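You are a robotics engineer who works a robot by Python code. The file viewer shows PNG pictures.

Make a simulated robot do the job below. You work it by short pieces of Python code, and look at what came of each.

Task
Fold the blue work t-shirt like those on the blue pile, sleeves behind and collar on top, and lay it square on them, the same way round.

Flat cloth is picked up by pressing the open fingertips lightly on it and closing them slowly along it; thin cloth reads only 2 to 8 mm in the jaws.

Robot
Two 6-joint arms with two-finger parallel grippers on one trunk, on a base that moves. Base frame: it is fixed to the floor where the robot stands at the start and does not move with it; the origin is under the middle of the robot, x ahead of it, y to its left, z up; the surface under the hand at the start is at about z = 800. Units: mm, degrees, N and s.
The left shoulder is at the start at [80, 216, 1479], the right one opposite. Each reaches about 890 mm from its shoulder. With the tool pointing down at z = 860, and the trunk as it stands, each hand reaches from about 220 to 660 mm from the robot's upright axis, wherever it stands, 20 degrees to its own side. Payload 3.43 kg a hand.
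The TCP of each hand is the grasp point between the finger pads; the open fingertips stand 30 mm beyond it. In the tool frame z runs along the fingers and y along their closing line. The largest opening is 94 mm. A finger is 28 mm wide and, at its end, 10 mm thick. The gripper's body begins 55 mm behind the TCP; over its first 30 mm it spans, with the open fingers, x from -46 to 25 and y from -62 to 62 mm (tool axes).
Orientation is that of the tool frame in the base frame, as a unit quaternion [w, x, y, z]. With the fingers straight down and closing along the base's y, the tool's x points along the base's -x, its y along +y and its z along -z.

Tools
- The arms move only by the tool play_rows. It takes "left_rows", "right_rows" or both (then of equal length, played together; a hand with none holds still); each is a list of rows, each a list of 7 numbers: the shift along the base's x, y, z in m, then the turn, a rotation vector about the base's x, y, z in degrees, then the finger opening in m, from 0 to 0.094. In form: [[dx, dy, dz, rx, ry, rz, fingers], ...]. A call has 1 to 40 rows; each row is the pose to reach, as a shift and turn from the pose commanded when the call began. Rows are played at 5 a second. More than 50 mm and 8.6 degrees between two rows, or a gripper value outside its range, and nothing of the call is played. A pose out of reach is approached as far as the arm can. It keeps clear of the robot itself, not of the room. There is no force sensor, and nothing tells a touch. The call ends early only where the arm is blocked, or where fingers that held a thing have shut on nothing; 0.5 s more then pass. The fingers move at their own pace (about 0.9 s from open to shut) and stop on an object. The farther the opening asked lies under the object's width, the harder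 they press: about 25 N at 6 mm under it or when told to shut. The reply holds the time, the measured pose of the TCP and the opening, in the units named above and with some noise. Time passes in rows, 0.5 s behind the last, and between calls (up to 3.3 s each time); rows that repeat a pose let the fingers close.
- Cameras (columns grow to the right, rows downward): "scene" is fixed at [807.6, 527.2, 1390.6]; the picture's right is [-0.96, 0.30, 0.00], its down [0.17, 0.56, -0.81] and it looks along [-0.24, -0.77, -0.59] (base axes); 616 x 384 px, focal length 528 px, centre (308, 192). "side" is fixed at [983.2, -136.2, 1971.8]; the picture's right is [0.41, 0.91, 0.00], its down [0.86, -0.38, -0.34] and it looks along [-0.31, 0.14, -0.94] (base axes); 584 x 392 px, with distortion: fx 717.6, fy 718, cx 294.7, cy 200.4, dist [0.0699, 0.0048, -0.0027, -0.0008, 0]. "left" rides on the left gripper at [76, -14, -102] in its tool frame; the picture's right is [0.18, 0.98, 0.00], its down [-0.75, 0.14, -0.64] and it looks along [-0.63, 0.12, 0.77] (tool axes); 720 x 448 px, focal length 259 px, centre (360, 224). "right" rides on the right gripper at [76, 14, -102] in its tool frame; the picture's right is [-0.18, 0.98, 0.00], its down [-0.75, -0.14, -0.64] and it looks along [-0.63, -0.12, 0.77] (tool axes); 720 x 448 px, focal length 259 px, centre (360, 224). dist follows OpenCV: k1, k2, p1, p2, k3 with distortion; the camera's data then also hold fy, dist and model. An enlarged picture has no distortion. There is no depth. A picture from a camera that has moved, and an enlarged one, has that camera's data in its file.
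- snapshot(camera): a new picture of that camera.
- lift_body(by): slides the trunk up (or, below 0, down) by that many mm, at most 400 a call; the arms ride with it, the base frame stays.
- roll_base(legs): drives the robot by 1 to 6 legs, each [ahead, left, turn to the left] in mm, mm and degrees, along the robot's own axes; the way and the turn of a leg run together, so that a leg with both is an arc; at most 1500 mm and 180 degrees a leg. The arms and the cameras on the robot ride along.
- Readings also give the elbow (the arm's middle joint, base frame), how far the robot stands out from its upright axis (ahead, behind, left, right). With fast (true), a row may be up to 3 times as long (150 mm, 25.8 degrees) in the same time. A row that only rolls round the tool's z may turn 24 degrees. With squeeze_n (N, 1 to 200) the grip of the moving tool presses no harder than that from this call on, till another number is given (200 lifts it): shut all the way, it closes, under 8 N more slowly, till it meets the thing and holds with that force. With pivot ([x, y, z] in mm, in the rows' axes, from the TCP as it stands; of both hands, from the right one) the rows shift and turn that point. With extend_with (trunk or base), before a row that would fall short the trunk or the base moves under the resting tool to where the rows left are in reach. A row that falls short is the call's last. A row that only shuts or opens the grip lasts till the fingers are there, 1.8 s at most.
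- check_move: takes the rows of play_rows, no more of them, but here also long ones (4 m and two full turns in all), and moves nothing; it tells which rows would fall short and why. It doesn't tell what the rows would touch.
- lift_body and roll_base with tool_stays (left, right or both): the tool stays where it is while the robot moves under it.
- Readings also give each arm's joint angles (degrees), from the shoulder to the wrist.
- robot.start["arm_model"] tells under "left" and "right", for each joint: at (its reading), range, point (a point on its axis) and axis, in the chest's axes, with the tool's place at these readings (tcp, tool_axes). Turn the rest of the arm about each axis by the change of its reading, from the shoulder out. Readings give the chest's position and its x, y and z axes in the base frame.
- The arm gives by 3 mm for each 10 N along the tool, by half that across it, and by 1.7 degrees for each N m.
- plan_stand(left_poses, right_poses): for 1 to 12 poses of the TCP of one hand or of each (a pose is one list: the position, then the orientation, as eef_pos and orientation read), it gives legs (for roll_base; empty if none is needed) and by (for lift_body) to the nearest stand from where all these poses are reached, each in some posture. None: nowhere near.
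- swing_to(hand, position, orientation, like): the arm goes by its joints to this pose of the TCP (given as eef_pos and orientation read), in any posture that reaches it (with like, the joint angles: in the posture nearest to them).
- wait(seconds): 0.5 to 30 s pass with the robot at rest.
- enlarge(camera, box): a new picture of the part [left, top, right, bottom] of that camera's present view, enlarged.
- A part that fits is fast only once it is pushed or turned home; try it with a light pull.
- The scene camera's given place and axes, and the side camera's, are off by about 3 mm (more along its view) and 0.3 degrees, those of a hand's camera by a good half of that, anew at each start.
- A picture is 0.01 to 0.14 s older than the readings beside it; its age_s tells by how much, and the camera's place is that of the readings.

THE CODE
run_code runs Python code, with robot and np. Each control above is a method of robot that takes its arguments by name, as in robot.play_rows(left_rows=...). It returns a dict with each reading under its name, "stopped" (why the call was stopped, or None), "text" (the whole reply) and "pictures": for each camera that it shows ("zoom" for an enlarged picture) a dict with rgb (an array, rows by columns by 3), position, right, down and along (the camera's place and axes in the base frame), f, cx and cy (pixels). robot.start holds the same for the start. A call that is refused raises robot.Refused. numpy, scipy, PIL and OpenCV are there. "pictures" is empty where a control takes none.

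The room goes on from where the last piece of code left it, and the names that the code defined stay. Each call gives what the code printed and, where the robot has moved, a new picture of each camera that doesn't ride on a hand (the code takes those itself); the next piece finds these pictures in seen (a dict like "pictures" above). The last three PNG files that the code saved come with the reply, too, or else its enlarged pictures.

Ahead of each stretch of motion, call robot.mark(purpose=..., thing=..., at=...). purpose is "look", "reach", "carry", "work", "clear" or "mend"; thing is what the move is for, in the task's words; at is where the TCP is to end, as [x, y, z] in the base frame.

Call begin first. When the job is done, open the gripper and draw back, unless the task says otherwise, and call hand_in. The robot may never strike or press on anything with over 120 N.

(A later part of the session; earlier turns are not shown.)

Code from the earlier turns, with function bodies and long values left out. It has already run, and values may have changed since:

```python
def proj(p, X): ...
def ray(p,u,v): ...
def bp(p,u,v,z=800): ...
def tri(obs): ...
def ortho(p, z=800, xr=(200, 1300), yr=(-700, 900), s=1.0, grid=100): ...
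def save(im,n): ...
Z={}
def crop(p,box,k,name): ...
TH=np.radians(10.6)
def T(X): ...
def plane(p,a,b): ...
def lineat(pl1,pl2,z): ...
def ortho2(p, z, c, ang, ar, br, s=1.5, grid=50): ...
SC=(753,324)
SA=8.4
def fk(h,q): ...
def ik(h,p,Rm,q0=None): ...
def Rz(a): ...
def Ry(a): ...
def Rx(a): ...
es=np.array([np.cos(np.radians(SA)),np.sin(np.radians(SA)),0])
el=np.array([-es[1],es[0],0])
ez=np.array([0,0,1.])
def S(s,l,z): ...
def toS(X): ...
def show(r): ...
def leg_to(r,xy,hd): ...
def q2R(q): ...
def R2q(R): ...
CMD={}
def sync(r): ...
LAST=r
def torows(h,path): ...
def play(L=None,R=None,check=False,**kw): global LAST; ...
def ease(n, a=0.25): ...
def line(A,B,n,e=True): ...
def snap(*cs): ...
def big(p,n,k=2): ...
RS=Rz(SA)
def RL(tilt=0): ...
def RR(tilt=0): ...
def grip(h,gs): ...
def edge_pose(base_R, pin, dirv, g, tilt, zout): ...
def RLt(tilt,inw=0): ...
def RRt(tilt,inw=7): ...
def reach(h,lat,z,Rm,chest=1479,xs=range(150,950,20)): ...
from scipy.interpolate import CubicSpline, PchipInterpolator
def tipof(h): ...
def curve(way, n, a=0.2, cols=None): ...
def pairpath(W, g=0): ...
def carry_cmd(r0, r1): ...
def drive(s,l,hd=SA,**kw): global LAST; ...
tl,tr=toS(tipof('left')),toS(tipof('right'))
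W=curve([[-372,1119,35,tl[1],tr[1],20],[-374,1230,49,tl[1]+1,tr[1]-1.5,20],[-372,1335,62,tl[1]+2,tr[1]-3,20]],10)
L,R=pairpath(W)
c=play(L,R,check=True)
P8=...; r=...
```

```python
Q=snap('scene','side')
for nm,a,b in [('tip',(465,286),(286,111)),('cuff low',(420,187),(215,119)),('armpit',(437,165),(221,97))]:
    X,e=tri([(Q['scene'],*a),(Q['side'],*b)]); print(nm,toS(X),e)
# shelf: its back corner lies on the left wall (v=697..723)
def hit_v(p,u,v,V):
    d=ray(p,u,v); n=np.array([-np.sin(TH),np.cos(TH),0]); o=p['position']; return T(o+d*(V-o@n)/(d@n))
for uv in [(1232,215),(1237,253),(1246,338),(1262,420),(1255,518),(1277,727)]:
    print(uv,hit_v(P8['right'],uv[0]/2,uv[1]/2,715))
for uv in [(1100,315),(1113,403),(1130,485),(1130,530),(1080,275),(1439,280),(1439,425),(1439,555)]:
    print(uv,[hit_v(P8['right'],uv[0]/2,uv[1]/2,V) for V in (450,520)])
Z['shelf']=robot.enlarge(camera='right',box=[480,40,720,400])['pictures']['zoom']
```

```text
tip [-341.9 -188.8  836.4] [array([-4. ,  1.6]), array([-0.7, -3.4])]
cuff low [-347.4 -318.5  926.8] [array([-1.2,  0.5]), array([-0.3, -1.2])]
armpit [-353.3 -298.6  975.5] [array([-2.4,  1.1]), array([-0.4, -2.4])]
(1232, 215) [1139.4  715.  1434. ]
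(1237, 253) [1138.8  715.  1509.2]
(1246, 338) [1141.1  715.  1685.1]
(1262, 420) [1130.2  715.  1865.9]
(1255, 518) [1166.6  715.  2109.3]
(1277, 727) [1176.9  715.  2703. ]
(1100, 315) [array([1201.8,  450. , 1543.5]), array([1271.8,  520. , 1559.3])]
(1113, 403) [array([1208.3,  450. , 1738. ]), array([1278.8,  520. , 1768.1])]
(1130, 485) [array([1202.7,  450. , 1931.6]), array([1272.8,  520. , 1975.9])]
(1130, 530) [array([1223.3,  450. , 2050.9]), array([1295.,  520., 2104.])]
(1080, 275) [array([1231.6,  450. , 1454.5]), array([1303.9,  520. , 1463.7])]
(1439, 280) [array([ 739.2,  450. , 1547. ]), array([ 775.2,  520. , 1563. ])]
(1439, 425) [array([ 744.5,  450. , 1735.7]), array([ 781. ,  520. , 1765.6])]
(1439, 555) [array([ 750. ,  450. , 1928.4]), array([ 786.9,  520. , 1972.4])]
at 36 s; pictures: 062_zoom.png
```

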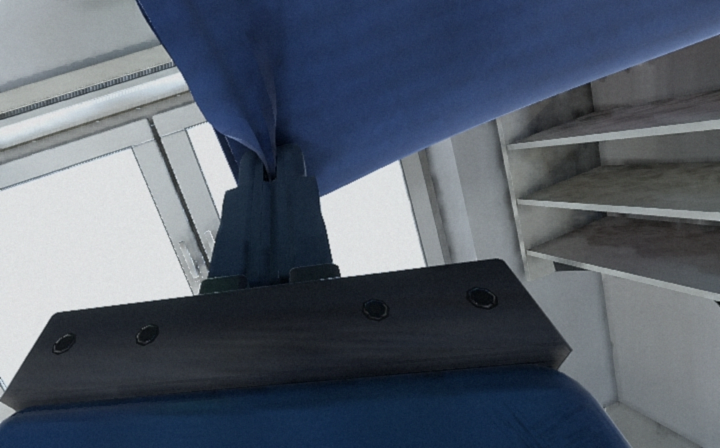

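```python
def body(by,**kw):
    global LAST
    r0=LAST; r=robot.lift_body(by=by,**kw); LAST=r
    if not kw.get('tool_stays'): carry_cmd(r0,r)
    if r['stopped']: print('STOPPED',r['text'])
    return r
def chestframe(s,l,zc,hd=SA): 
    return S(s,l,zc),Rz(hd)
def feas(h,path,s,l,zc,hd=SA,q=None,verbose=True):
    o,Q=chestframe(s,l,zc,hd); q=LAST[h+' joint angles'] if (h+' joint angles') in LAST else (LAST[h+'_joint angles'] if q is None else q)
    out=[];qs=[]
    for p,Rm,g in path:
        q,e=ik(h,Q.T@(p-o),Q.T@Rm,q); out.append(round(e,1)); qs.append(q)
    qs=np.array(qs)
    if verbose: print(h,'max err',max(out),'q min',qs.min(0).round(),'q max',qs.max(0).round(), '' if max(out)<1 else out)
    return qs,out
ll,lr=toS(tipof('left'))[1],toS(tipof('right'))[1]; print(ll,lr)
W1=curve([[-372,1305,62,ll,lr,20],[-330,1272,59,ll,lr,20],[-225,1170,49,ll,lr,19],[-112,1058,39,ll,lr,18]],14,a=0.15)
L1,R1=pairpath(W1)
W2=curve([[-112,1058,39,ll,lr,18],[30,925,27,ll,lr,16],[150,814,15,ll,lr,14]],14)
L2,R2=pairpath(W2)
feas('left',L1,-923,-372,1449);feas('right',R1,-923,-372,1449)
feas('left',L1[-1:]+L2,-490,-405,1449);feas('right',R1[-1:]+R2,-490,-405,1449)
```

```text
-47.6 -671.5
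left max err 0.0 q min [  11.   20.    0.   59.    7. -101. -102.] q max [ 22.  43.   0. 141.  19. -64. -97.] 
right max err 0.0 q min [  15.   22.    0.   50.   30. -101.  -26.] q max [ 30.  47.   0. 135.  46. -66.  -8.] 
left max err 0.0 q min [  16.  -18.    0.   43.    5.  -93. -125.] q max [  43.   32.    0.  142.   26.  -60. -108.] 
right max err 0.0 q min [ 12. -20.   0.  43.  19. -99. -31.] q max [ 38.  31.   0. 142.  38. -64. -20.]
at 36 s; pictures: none, as the robot has not moved
```

```python
robot.mark(purpose='work',thing='blue work t-shirt: lay it face down with one flap folded',at=[float(v) for v in L2[-1][0]])
r=body(-30); print(r['chest position'],toS(tipof('left')),[(CMD[h][0]-r[h+'_eef_pos']).round(1) for h in CMD])
c=play(L1,R1,check=True)
if 'every row' in c['text']:
    r=play(L1,R1); show(r)
    P9=snap('left','right'); big(P9['left'],'a.png');big(P9['right'],'b.png')
```

```text
[-107.7, -177.9, 1449.6] [-372.   -47.6 1305.4] [array([ 3.1,  0.9, -1.2]), array([ 3., -0., -1.])]
every row is in reach
t 40.0
stopped None
left_eef_pos [627.7, 257.0, 1082.6]
left_orientation [0.222, 0.616, 0.712, 0.254]
left_grip_width 3.1
right_eef_pos [720.4, -368.3, 1081.4]
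right_orientation [0.319, -0.12, 0.925, 0.17]
right_grip_width 3.6
robot x, y, heading [-106.6, -180.2, 8.5]
chest position [-108.0, -177.8, 1449.6]
left_joint angles [10.3, 42.9, 0.0, 59.5, 7.8, -63.6, -101.7]
right_joint angles [15.2, 46.6, 0.0, 51.1, 29.5, -66.5, -25.7]
left_elbow [198.0, 136.0, 1209.0]
right_elbow [290.0, -412.0, 1227.0]
stands out [820.0, 380.0, 420.0, 440.0]
S left [-133.7  -48.  1082.6] S right [-133.4 -680.1 1081.4]
at 40 s; pictures: scene, side, a.png, b.png
```

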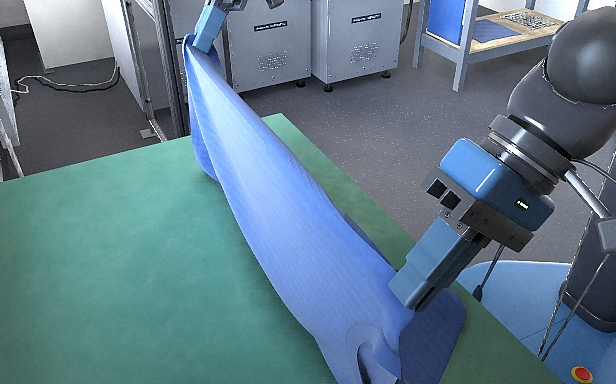

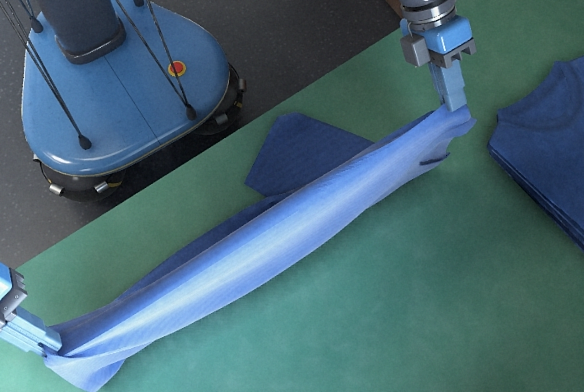

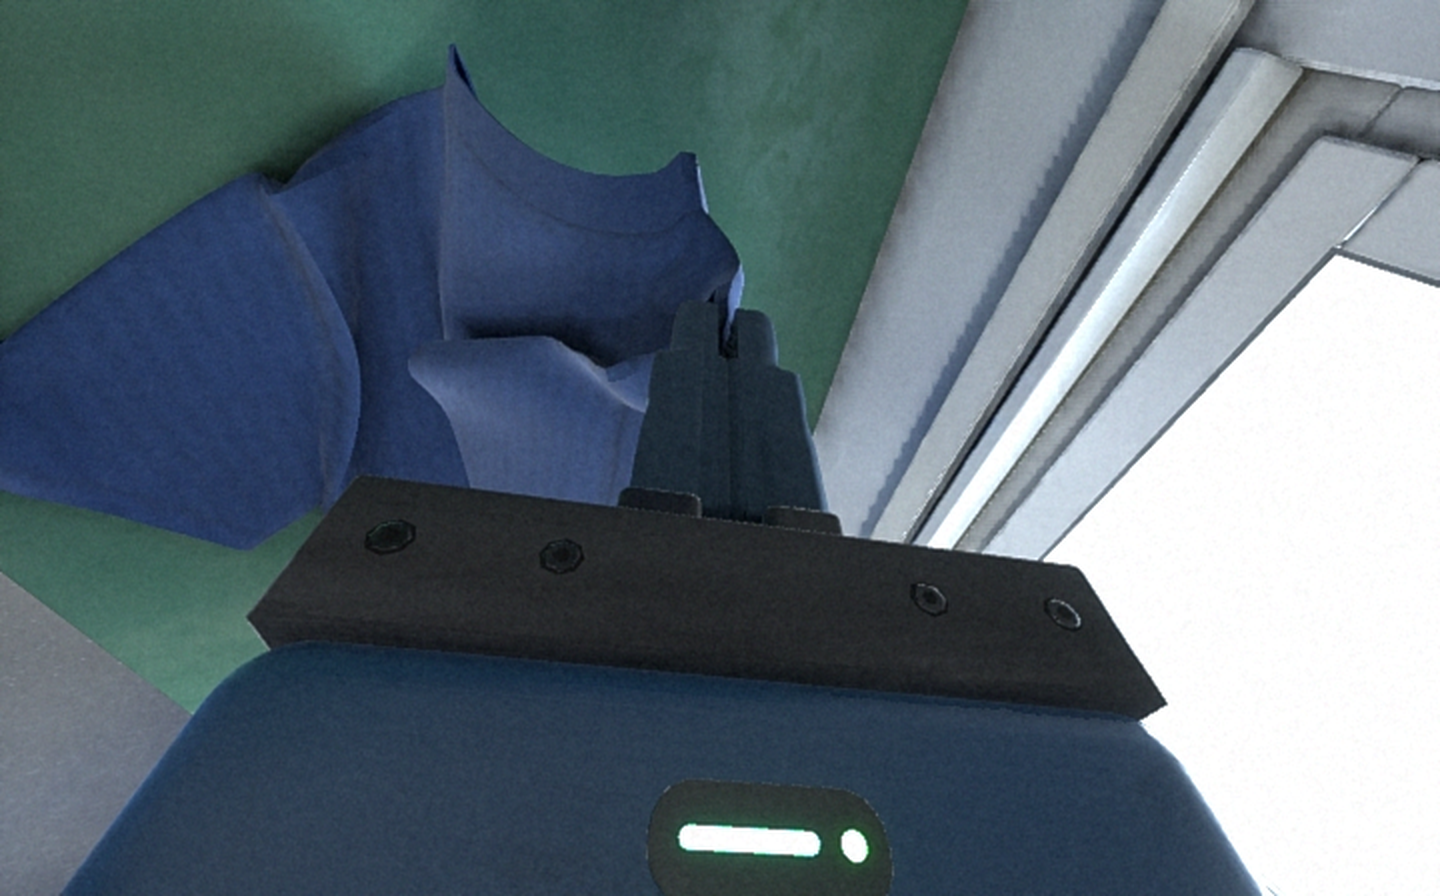

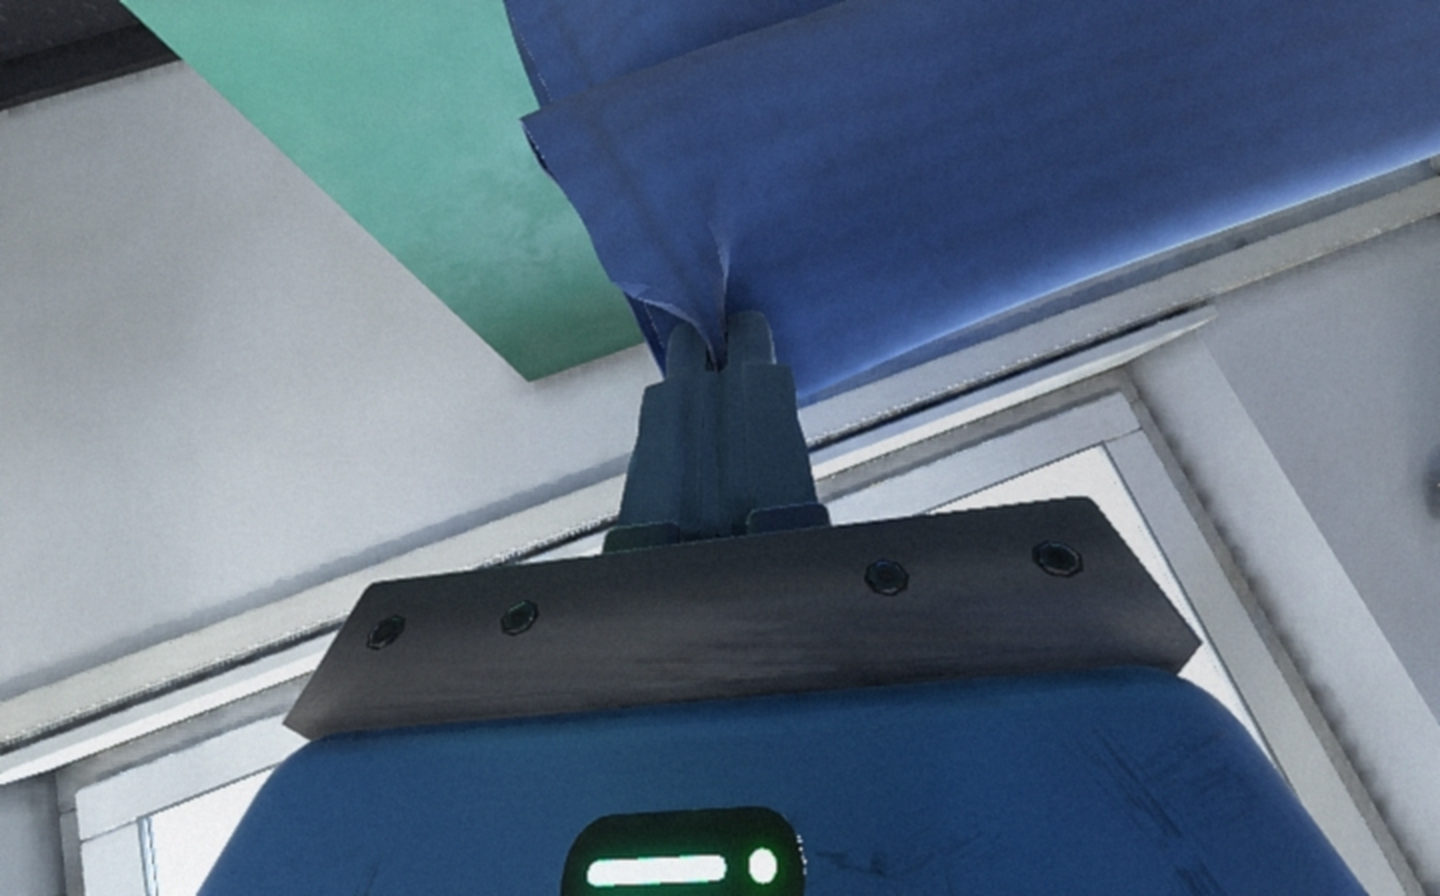

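```python
Q=snap('scene','side')
print('sleeve tip',toS(bp(Q['side'],285,114,803)),'cuff low',toS(bp(Q['side'],244,183,803)))
X,e=tri([(Q['side'],190,113),(Q['scene'],478,293)]);print('anchor?',toS(X),e)
X,e=tri([(Q['side'],85,143),(Q['scene'],478,293)]);print('anchor?',toS(X),e)
X,e=tri([(Q['side'],177,68),(Q['scene'],581,374)]);print('estop',toS(X),e)
for z in (150,280):
    print(z,[toS(bp(Q['side'],*uv,z))-[-923.6,-373,0] for uv in [(150,163),(60,172),(225,100),(28,140),(228,70),(85,143),(190,113),(57,189),(243,85)]])
print('shelf corner in right picture',hit_v(P9['right'],1435/2,480/2,715))
```

```text
sleeve tip [-346.2 -187.3  803. ] cuff low [-271.5 -319.   803. ]
anchor? [-527.7 -308.2  625.8] [array([0.3, 1.3]), array([ 1.3, -0.6])]
anchor? [-778.9 -526.6  292.7] [array([-0.8, -3.4]), array([-3. ,  1.1])]
estop [-849.4 -221.   273.9] [array([-0.2, -1.3]), array([-1.4,  0.4])]
150 [array([222.6, -37.9, 150. ]), array([ 116.4, -255.7,  150. ]), array([166., 234., 150.]), array([ -15.3, -286.5,  150. ]), array([ 87.9, 290.5, 150. ]), array([  75. , -159.7,  150. ]), array([148.6, 130.1, 150. ]), array([ 156.7, -284.4,  150. ]), array([152.4, 301.9, 150. ])]
280 [array([284. , -43.5, 280. ]), array([ 185.5, -245.7,  280. ]), array([231.5, 209.1, 280. ]), array([  63.2, -274.3,  280. ]), array([159. , 261.5, 280. ]), array([ 147. , -156.5,  280. ]), array([215.4, 112.5, 280. ]), array([ 222.8, -272.4,  280. ]), array([218.9, 272. , 280. ])]
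shelf corner in right picture [1396.7  715.  1420.8]
at 42 s; pictures: none, as the robot has not moved
```

```python
r=drive(-490,-405,tool_stays='both'); show(r); print(r['text'][-400:])
```

```text
base in S [-560.8 -395.3    0. ] cmd-meas [array([ 3.6, -1.3, -0.7]), array([ 3. , -1.9, -0.7])]
t 49.5
stopped None
left_eef_pos [626.9, 259.1, 1082.0]
left_orientation [0.223, 0.616, 0.712, 0.253]
left_grip_width 3.1
right_eef_pos [720.9, -366.6, 1080.9]
right_orientation [0.319, -0.119, 0.925, 0.17]
right_grip_width 3.6
robot x, y, heading [256.0, -149.0, 8.5]
chest position [256.7, -148.9, 1449.6]
left_joint angles [31.7, -9.7, 0.0, 135.3, 19.9, -90.7, -115.5]
right_joint angles [30.6, -9.8, 0.0, 133.7, 34.9, -96.3, -24.0]
left_elbow [284.0, 60.0, 1086.0]
right_elbow [344.0, -341.0, 1086.0]
stands out [460.0, 360.0, 450.0, 410.0]
S left [-134.2  -45.8 1082. ] S right [-132.6 -678.5 1080.9]

right_grip_width: 3.6
right_joint angles: [30.6, -9.8, 0.0, 133.7, 34.9, -96.3, -24.0]
right_elbow: [344.0, -341.0, 1086.0]
trunk travel left (down, up): [-781.0, 59.0]
robot x, y, heading: [256.0, -149.0, 8.5]
stands out: [460.0, 360.0, 450.0, 410.0]
chest position: [256.7, -148.9, 1449.6]
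chest axes: [[0.9887, 0.1502, -0.0002], [-0.1502, 0.9887, -0.0003], [0.0002, 0.0004, 1.0]]
cut short: leg 1
at 50 s; pictures: scene, side
```

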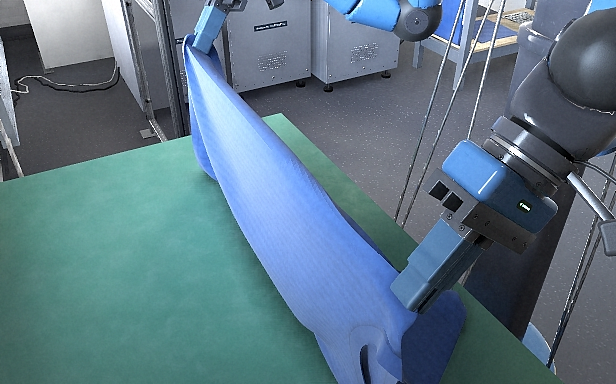

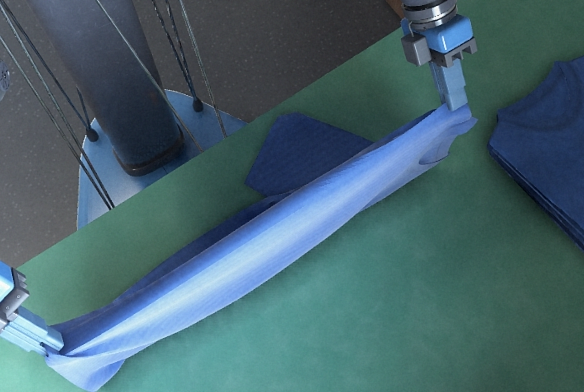

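```python
print(r['text']); print({k:v for k,v in r.items() if k not in('text','pictures')}.keys())
W2=curve([[-44,1058,39,ll,lr,18],[45,955,29,ll,lr,16],[160,814,16,ll,lr,14]],14)
L2,R2=pairpath(W2)
feas('left',L2,-490,-400,1449);feas('right',R2,-490,-400,1449)
```

```text
t: 49.5
left_eef_pos: [626.9, 259.1, 1082.0]
left_orientation: [0.223, 0.616, 0.712, 0.253]
left_grip_width: 3.1
left_joint angles: [31.7, -9.7, 0.0, 135.3, 19.9, -90.7, -115.5]
left_elbow: [284.0, 60.0, 1086.0]
right_eef_pos: [720.9, -366.6, 1080.9]
right_orientation: [0.319, -0.119, 0.925, 0.17]
right_grip_width: 3.6
right_joint angles: [30.6, -9.8, 0.0, 133.7, 34.9, -96.3, -24.0]
right_elbow: [344.0, -341.0, 1086.0]
trunk travel left (down, up): [-781.0, 59.0]
robot x, y, heading: [256.0, -149.0, 8.5]
stands out: [460.0, 360.0, 450.0, 410.0]
chest position: [256.7, -148.9, 1449.6]
chest axes: [[0.9887, 0.1502, -0.0002], [-0.1502, 0.9887, -0.0003], [0.0002, 0.0004, 1.0]]
cut short: leg 1
dict_keys(['stopped', 't', 'left_eef_pos', 'left_orientation', 'left_grip_width', 'left_joint angles', 'left_elbow', 'right_eef_pos', 'right_orientation', 'right_grip_width', 'right_joint angles', 'right_elbow', 'trunk travel left (down, up)', 'robot x, y, heading', 'stands out', 'chest position', 'chest axes', 'cut short'])
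left max err 0.0 q min [  15.   -9.    0.   40.    5.  -91. -115.] q max [  31.   33.    0.  133.   19.  -58. -107.] 
right max err 0.0 q min [ 13.  -9.   0.  39.  19. -95. -23.] q max [ 29.  33.   0. 132.  34. -61. -20.]
at 50 s; pictures: none, as the robot has not moved
```

```python
r=drive(-492,-395); show(r); print(r.get('cut short'))
```

```text
base in S [-490.1 -395.3    0. ] cmd-meas [array([ 1.7, -0.4,  0. ]), array([ 2.8, -0.6,  0.3])]
t 52.0
stopped None
left_eef_pos [698.0, 269.1, 1081.2]
left_orientation [0.222, 0.617, 0.712, 0.253]
left_grip_width 3.1
right_eef_pos [791.4, -356.7, 1079.8]
right_orientation [0.318, -0.119, 0.925, 0.171]
right_grip_width 3.6
robot x, y, heading [325.9, -138.7, 8.6]
chest position [328.0, -138.4, 1449.5]
left_joint angles [31.7, -9.7, 0.0, 135.3, 19.9, -90.7, -115.5]
right_joint angles [30.5, -9.8, 0.0, 133.6, 34.9, -96.3, -24.0]
left_elbow [353.0, 70.0, 1086.0]
right_elbow [413.0, -331.0, 1086.0]
stands out [460.0, 400.0, 450.0, 410.0]
S left [ -62.4  -46.3 1081.2] S right [ -61.5 -679.  1079.8]
None
at 52 s; pictures: scene, side
```

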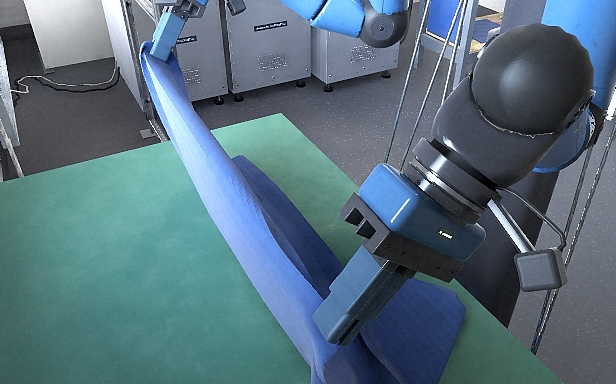

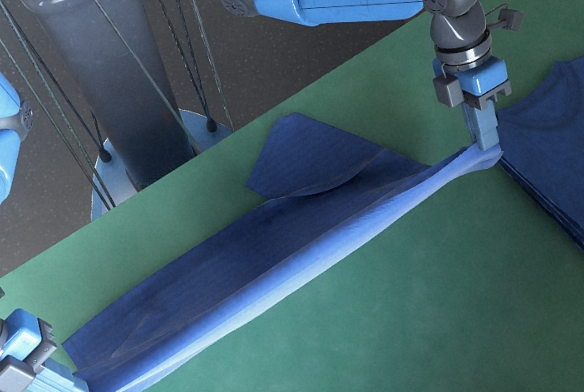

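```python
Q=snap('scene','side')
save(ortho2(Q['side'],803,SC,SA,(-420,250),(-780,100),1.5),'a.png')
P10=snap('left','right'); big(P10['left'],'b.png');big(P10['right'],'c.png')
```

```text
at 53 s; pictures: a.png, b.png, c.png
```

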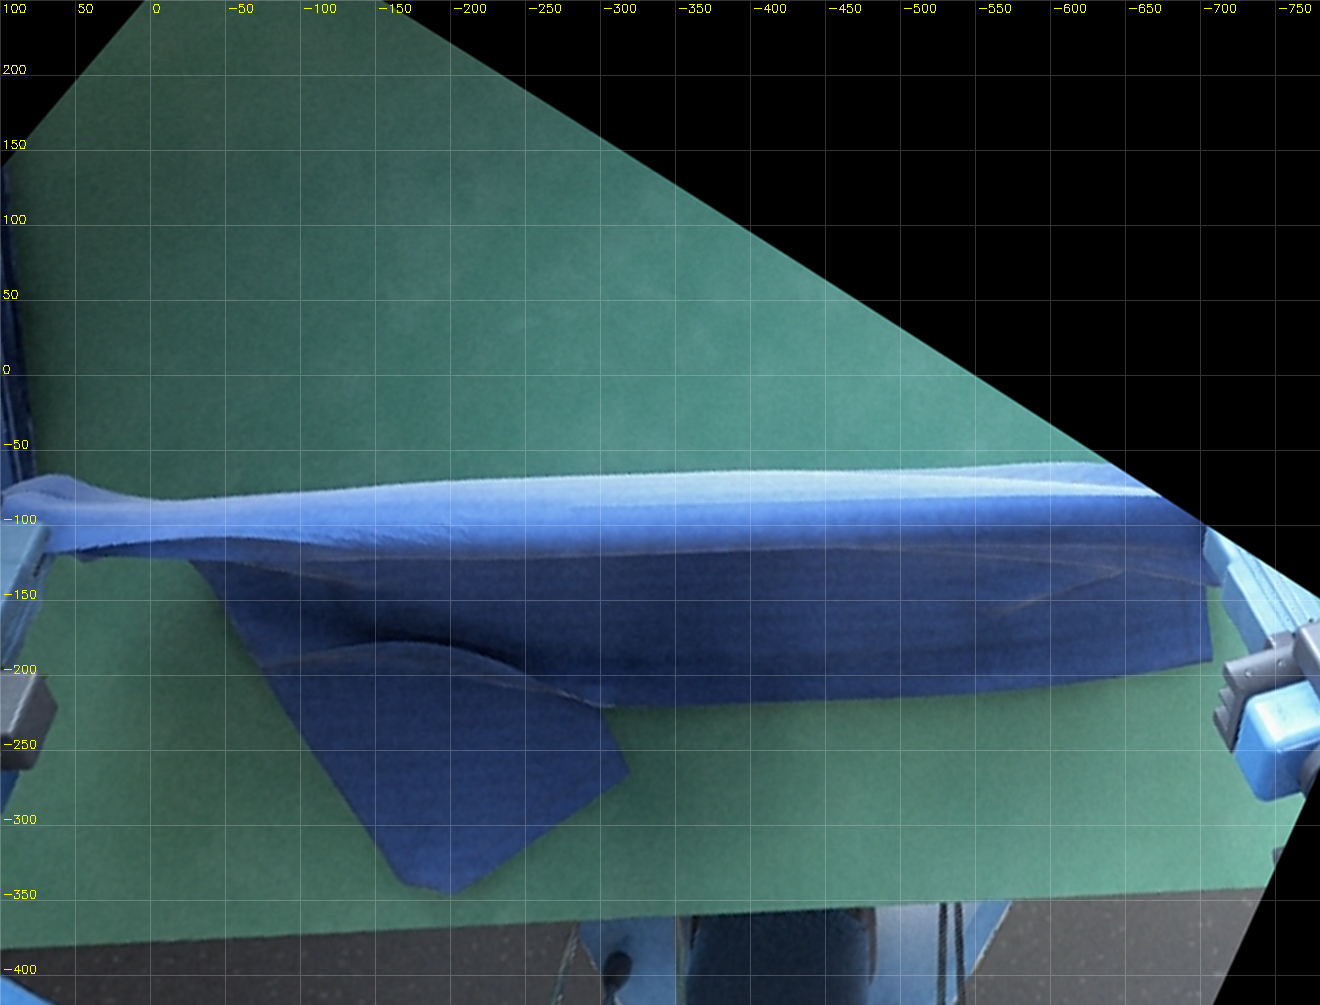

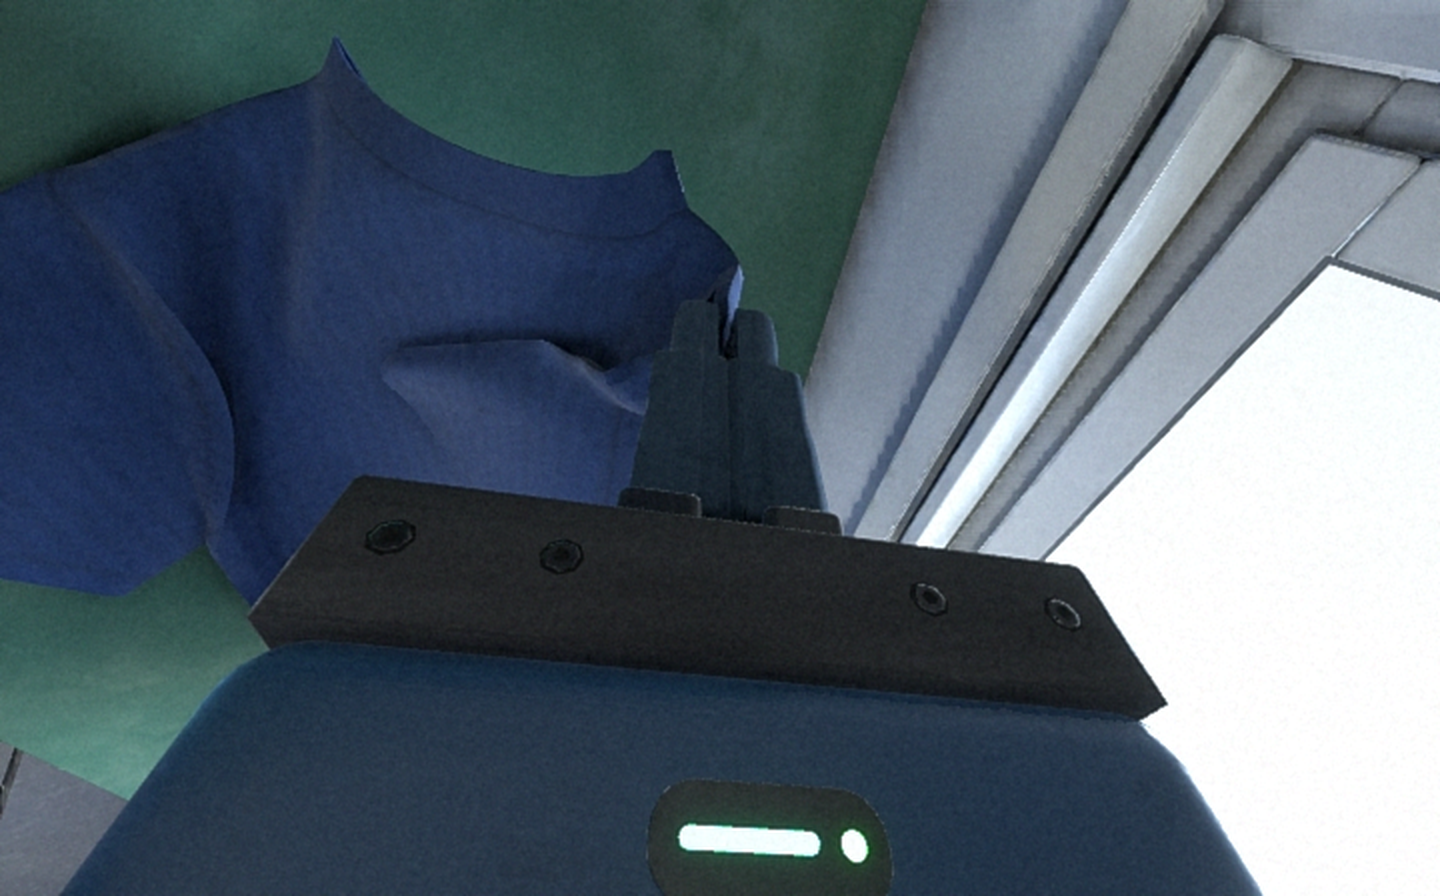

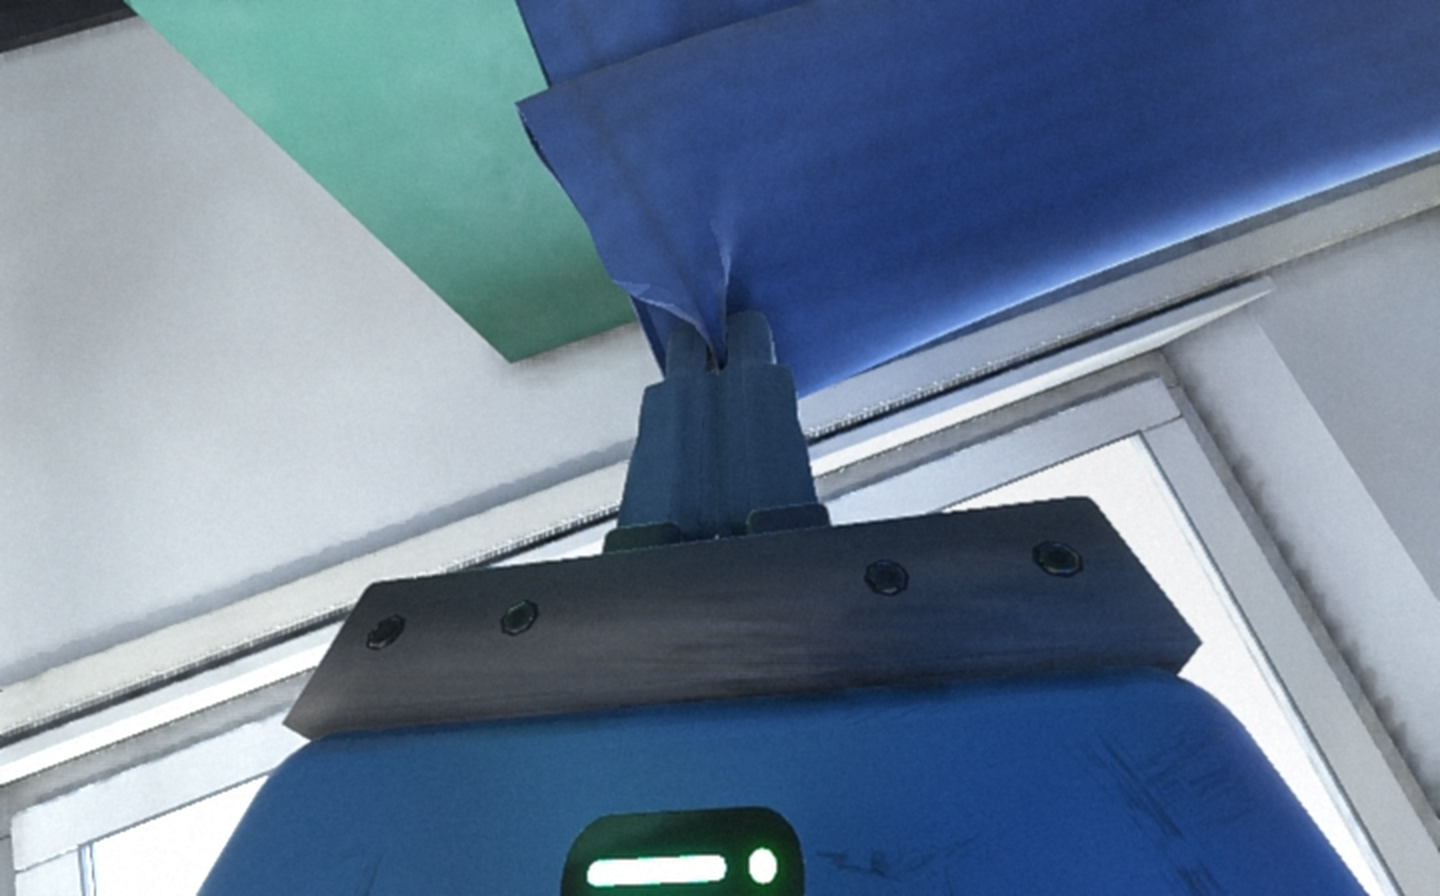

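```python
def pairpath2(W,g=0):
    L=[];R=[]
    for sl,sr,z,t,ll,lr,inw in W:
        a=RS@RLt(t); b=RS@RRt(t,inw)
        L.append((S(sl,ll,z)-30*a[:,2],a,g)); R.append((S(sr,lr,z)-30*b[:,2],b,g))
    return L,R
tl,tr=toS(tipof('left')),toS(tipof('right')); print(tl,tr)
W2=curve([[tl[0],tr[0],1058,39,tl[1],tr[1],18],[35,40,965,31,tl[1],tr[1],17],[120,133,868,24,tl[1],tr[1]+1,16],[168,184,814,21,tl[1]-1,tr[1]+4,15]],14,cols=[0,2])
L2,R2=pairpath2(W2)
feas('left',L2,-490,-395,1449);feas('right',R2,-490,-395,1449)
c=play(L2,R2,check=True)
if 'every row' in c['text']:
    r=play(L2,R2); show(r)
    Q=snap('scene','side')
    save(ortho2(Q['side'],803,SC,SA,(-420,250),(-780,100),1.5),'a.png')
    P11=snap('left','right'); big(P11['left'],'b.png');big(P11['right'],'c.png')
```

```text
[ -42.   -46.8 1057.9] [ -40.9 -670.7 1057.9]
left max err 0.0 q min [  15.   -9.    0.   44.    7.  -90. -114.] q max [  30.   31.    0.  133.   18.  -54. -108.] 
right max err 0.0 q min [ 13.  -8.   0.  31.  23. -96. -28.] q max [ 29.  37.   0. 131.  34. -53. -22.] 
every row is in reach
t 56.7
stopped None
left_eef_pos [910.7, 299.4, 843.0]
left_orientation [0.124, 0.644, 0.742, 0.142]
left_grip_width 3.1
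right_eef_pos [1018.0, -317.6, 841.7]
right_orientation [0.174, -0.094, 0.97, 0.139]
right_grip_width 3.6
robot x, y, heading [325.6, -138.8, 8.6]
chest position [324.5, -139.0, 1449.6]
left_joint angles [15.1, 29.3, 0.0, 45.7, 7.1, -54.3, -108.7]
right_joint angles [12.9, 34.4, 0.0, 35.4, 23.4, -54.4, -26.6]
left_elbow [563.0, 170.0, 1152.0]
right_elbow [670.0, -358.0, 1171.0]
stands out [680.0, 400.0, 450.0, 390.0]
S left [152.4 -47.4 843. ] S right [ 168.4 -673.4  841.7]
at 57 s; pictures: scene, side, a.png, b.png, c.png
```

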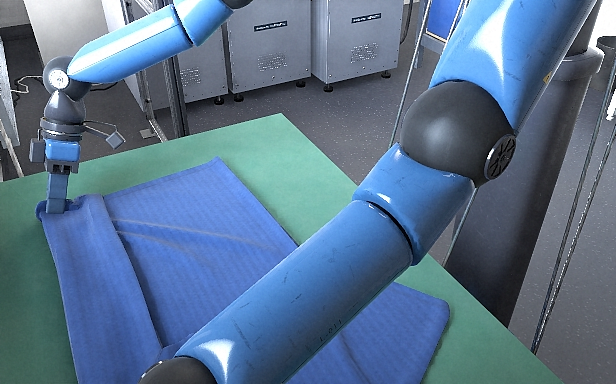

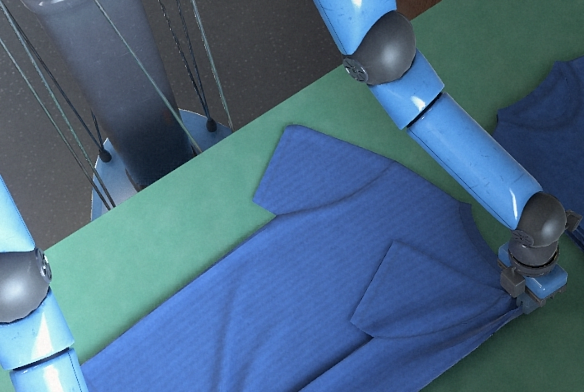

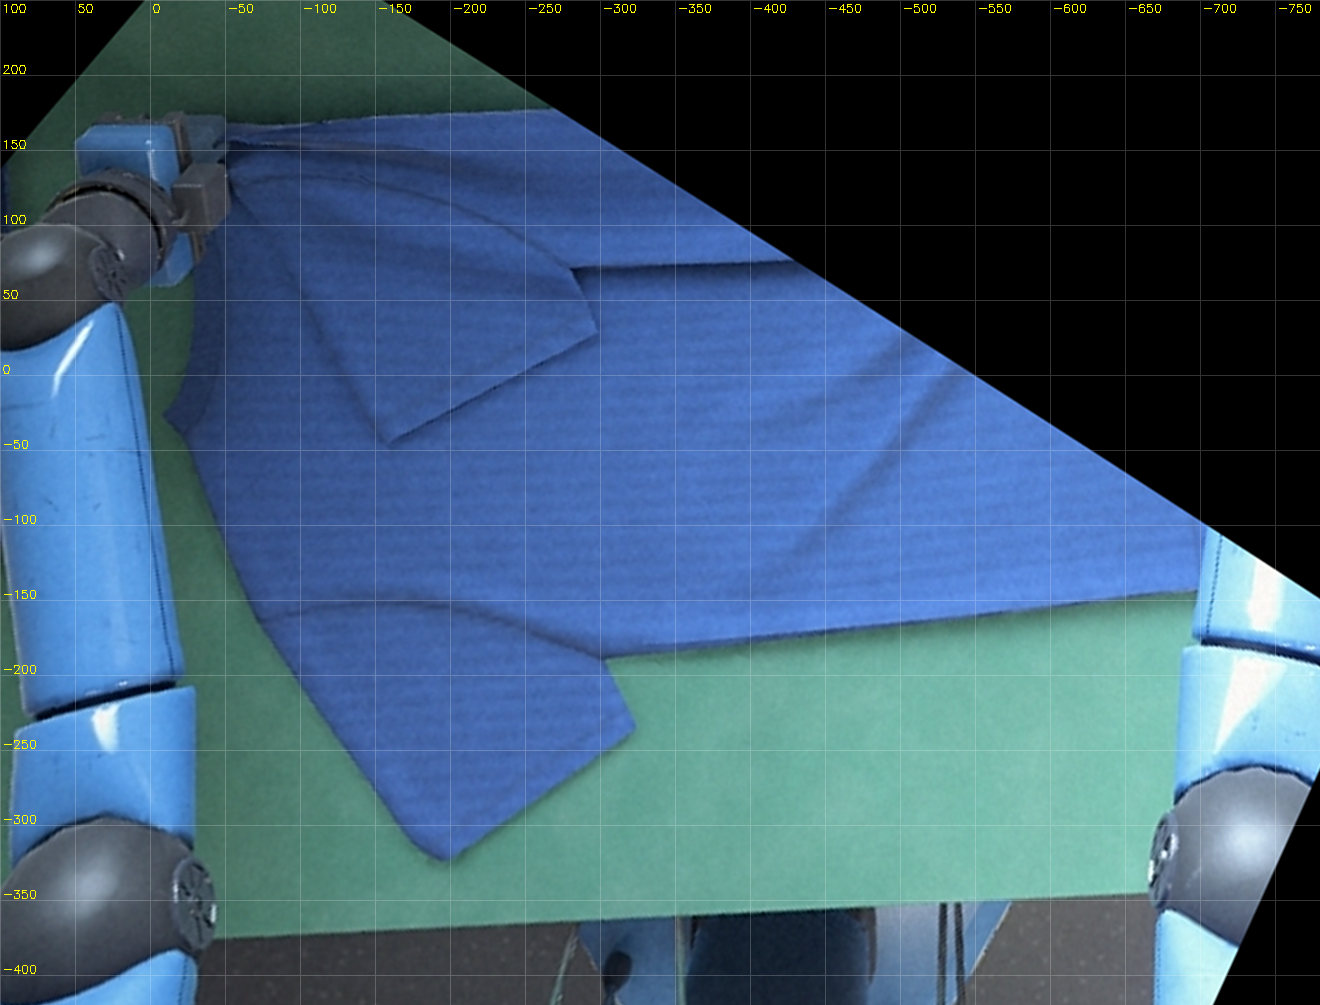

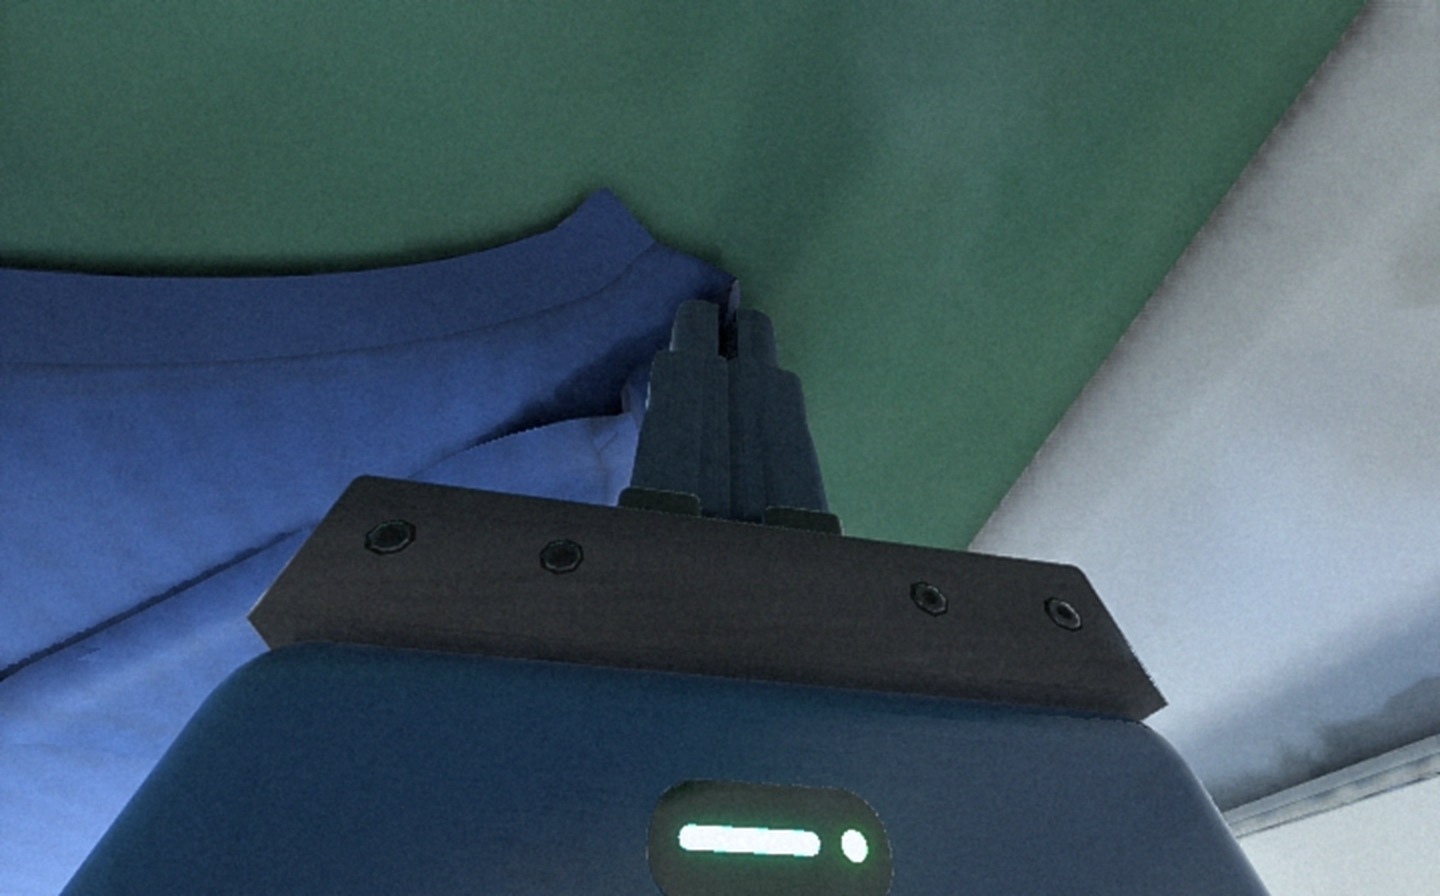

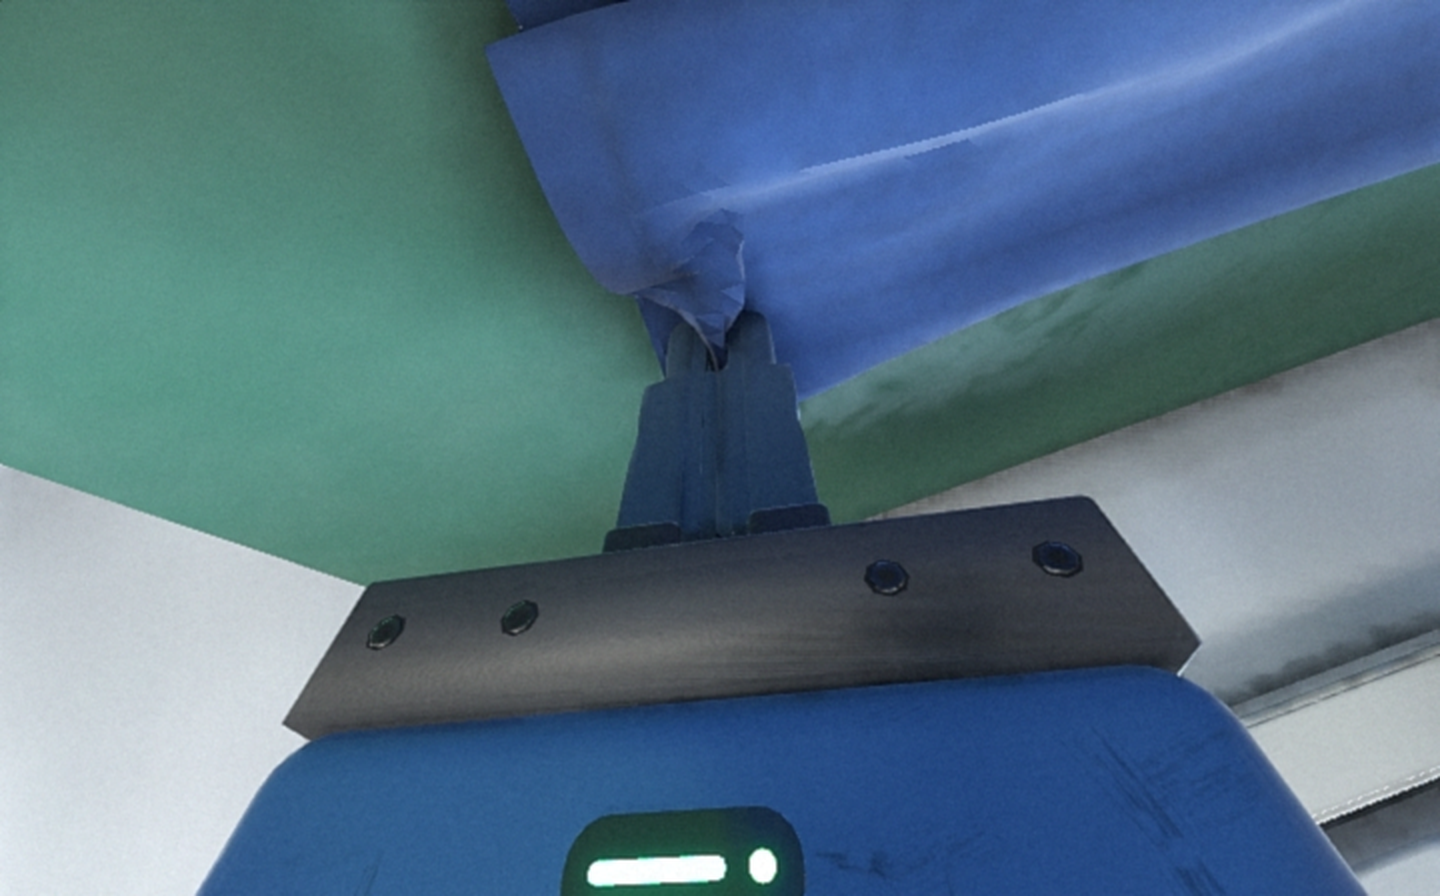

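```python
robot.mark(purpose='clear',thing='blue work t-shirt',at=[float(v) for v in CMD['left'][0]+[0,0,90]])
pl,Rl,_=CMD['left']; pr,Rr,_=CMD['right']
L=[(pl,Rl,24),(pl+7*es+10*ez,Rl,28),(pl+16*es+28*ez,Rl,32),(pl+18*es+55*ez,Rl,38),(pl+8*es+85*ez,Rl,44)]
R=[(pr,Rr,30),(pr-10*el+10*ez,Rr,34),(pr-24*el+28*ez,Rr,38),(pr-30*el+55*ez-4*es,Rr,42),(pr-30*el+85*ez-20*es,Rr,46)]
c=play(L,R,check=True)
if 'every row' in c['text']:
    r=play(L,R); show(r)
    Q=snap('scene','side','left','right')
    save(ortho2(Q['scene'],803,SC,SA,(-420,300),(-780,100),1.5),'a.png')
    big(Q['left'],'b.png');big(Q['right'],'c.png')
```

```text
every row is in reach
t 58.8
stopped None
left_eef_pos [919.3, 301.2, 927.7]
left_orientation [0.126, 0.643, 0.743, 0.137]
left_grip_width 44.0
right_eef_pos [1002.7, -350.4, 926.6]
right_orientation [0.171, -0.093, 0.971, 0.139]
right_grip_width 45.6
robot x, y, heading [325.5, -138.8, 8.6]
chest position [325.3, -139.0, 1449.5]
left_joint angles [15.0, 26.9, 0.0, 65.4, 6.5, -71.7, -106.3]
right_joint angles [16.7, 25.6, 0.0, 66.2, 20.6, -76.6, -21.2]
left_elbow [552.0, 165.0, 1143.0]
right_elbow [624.0, -367.0, 1139.0]
stands out [700.0, 400.0, 450.0, 420.0]
S left [161.2 -46.8 927.7] S right [ 148.5 -703.6  926.6]
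at 59 s; pictures: scene, side, a.png, b.png, c.png
```

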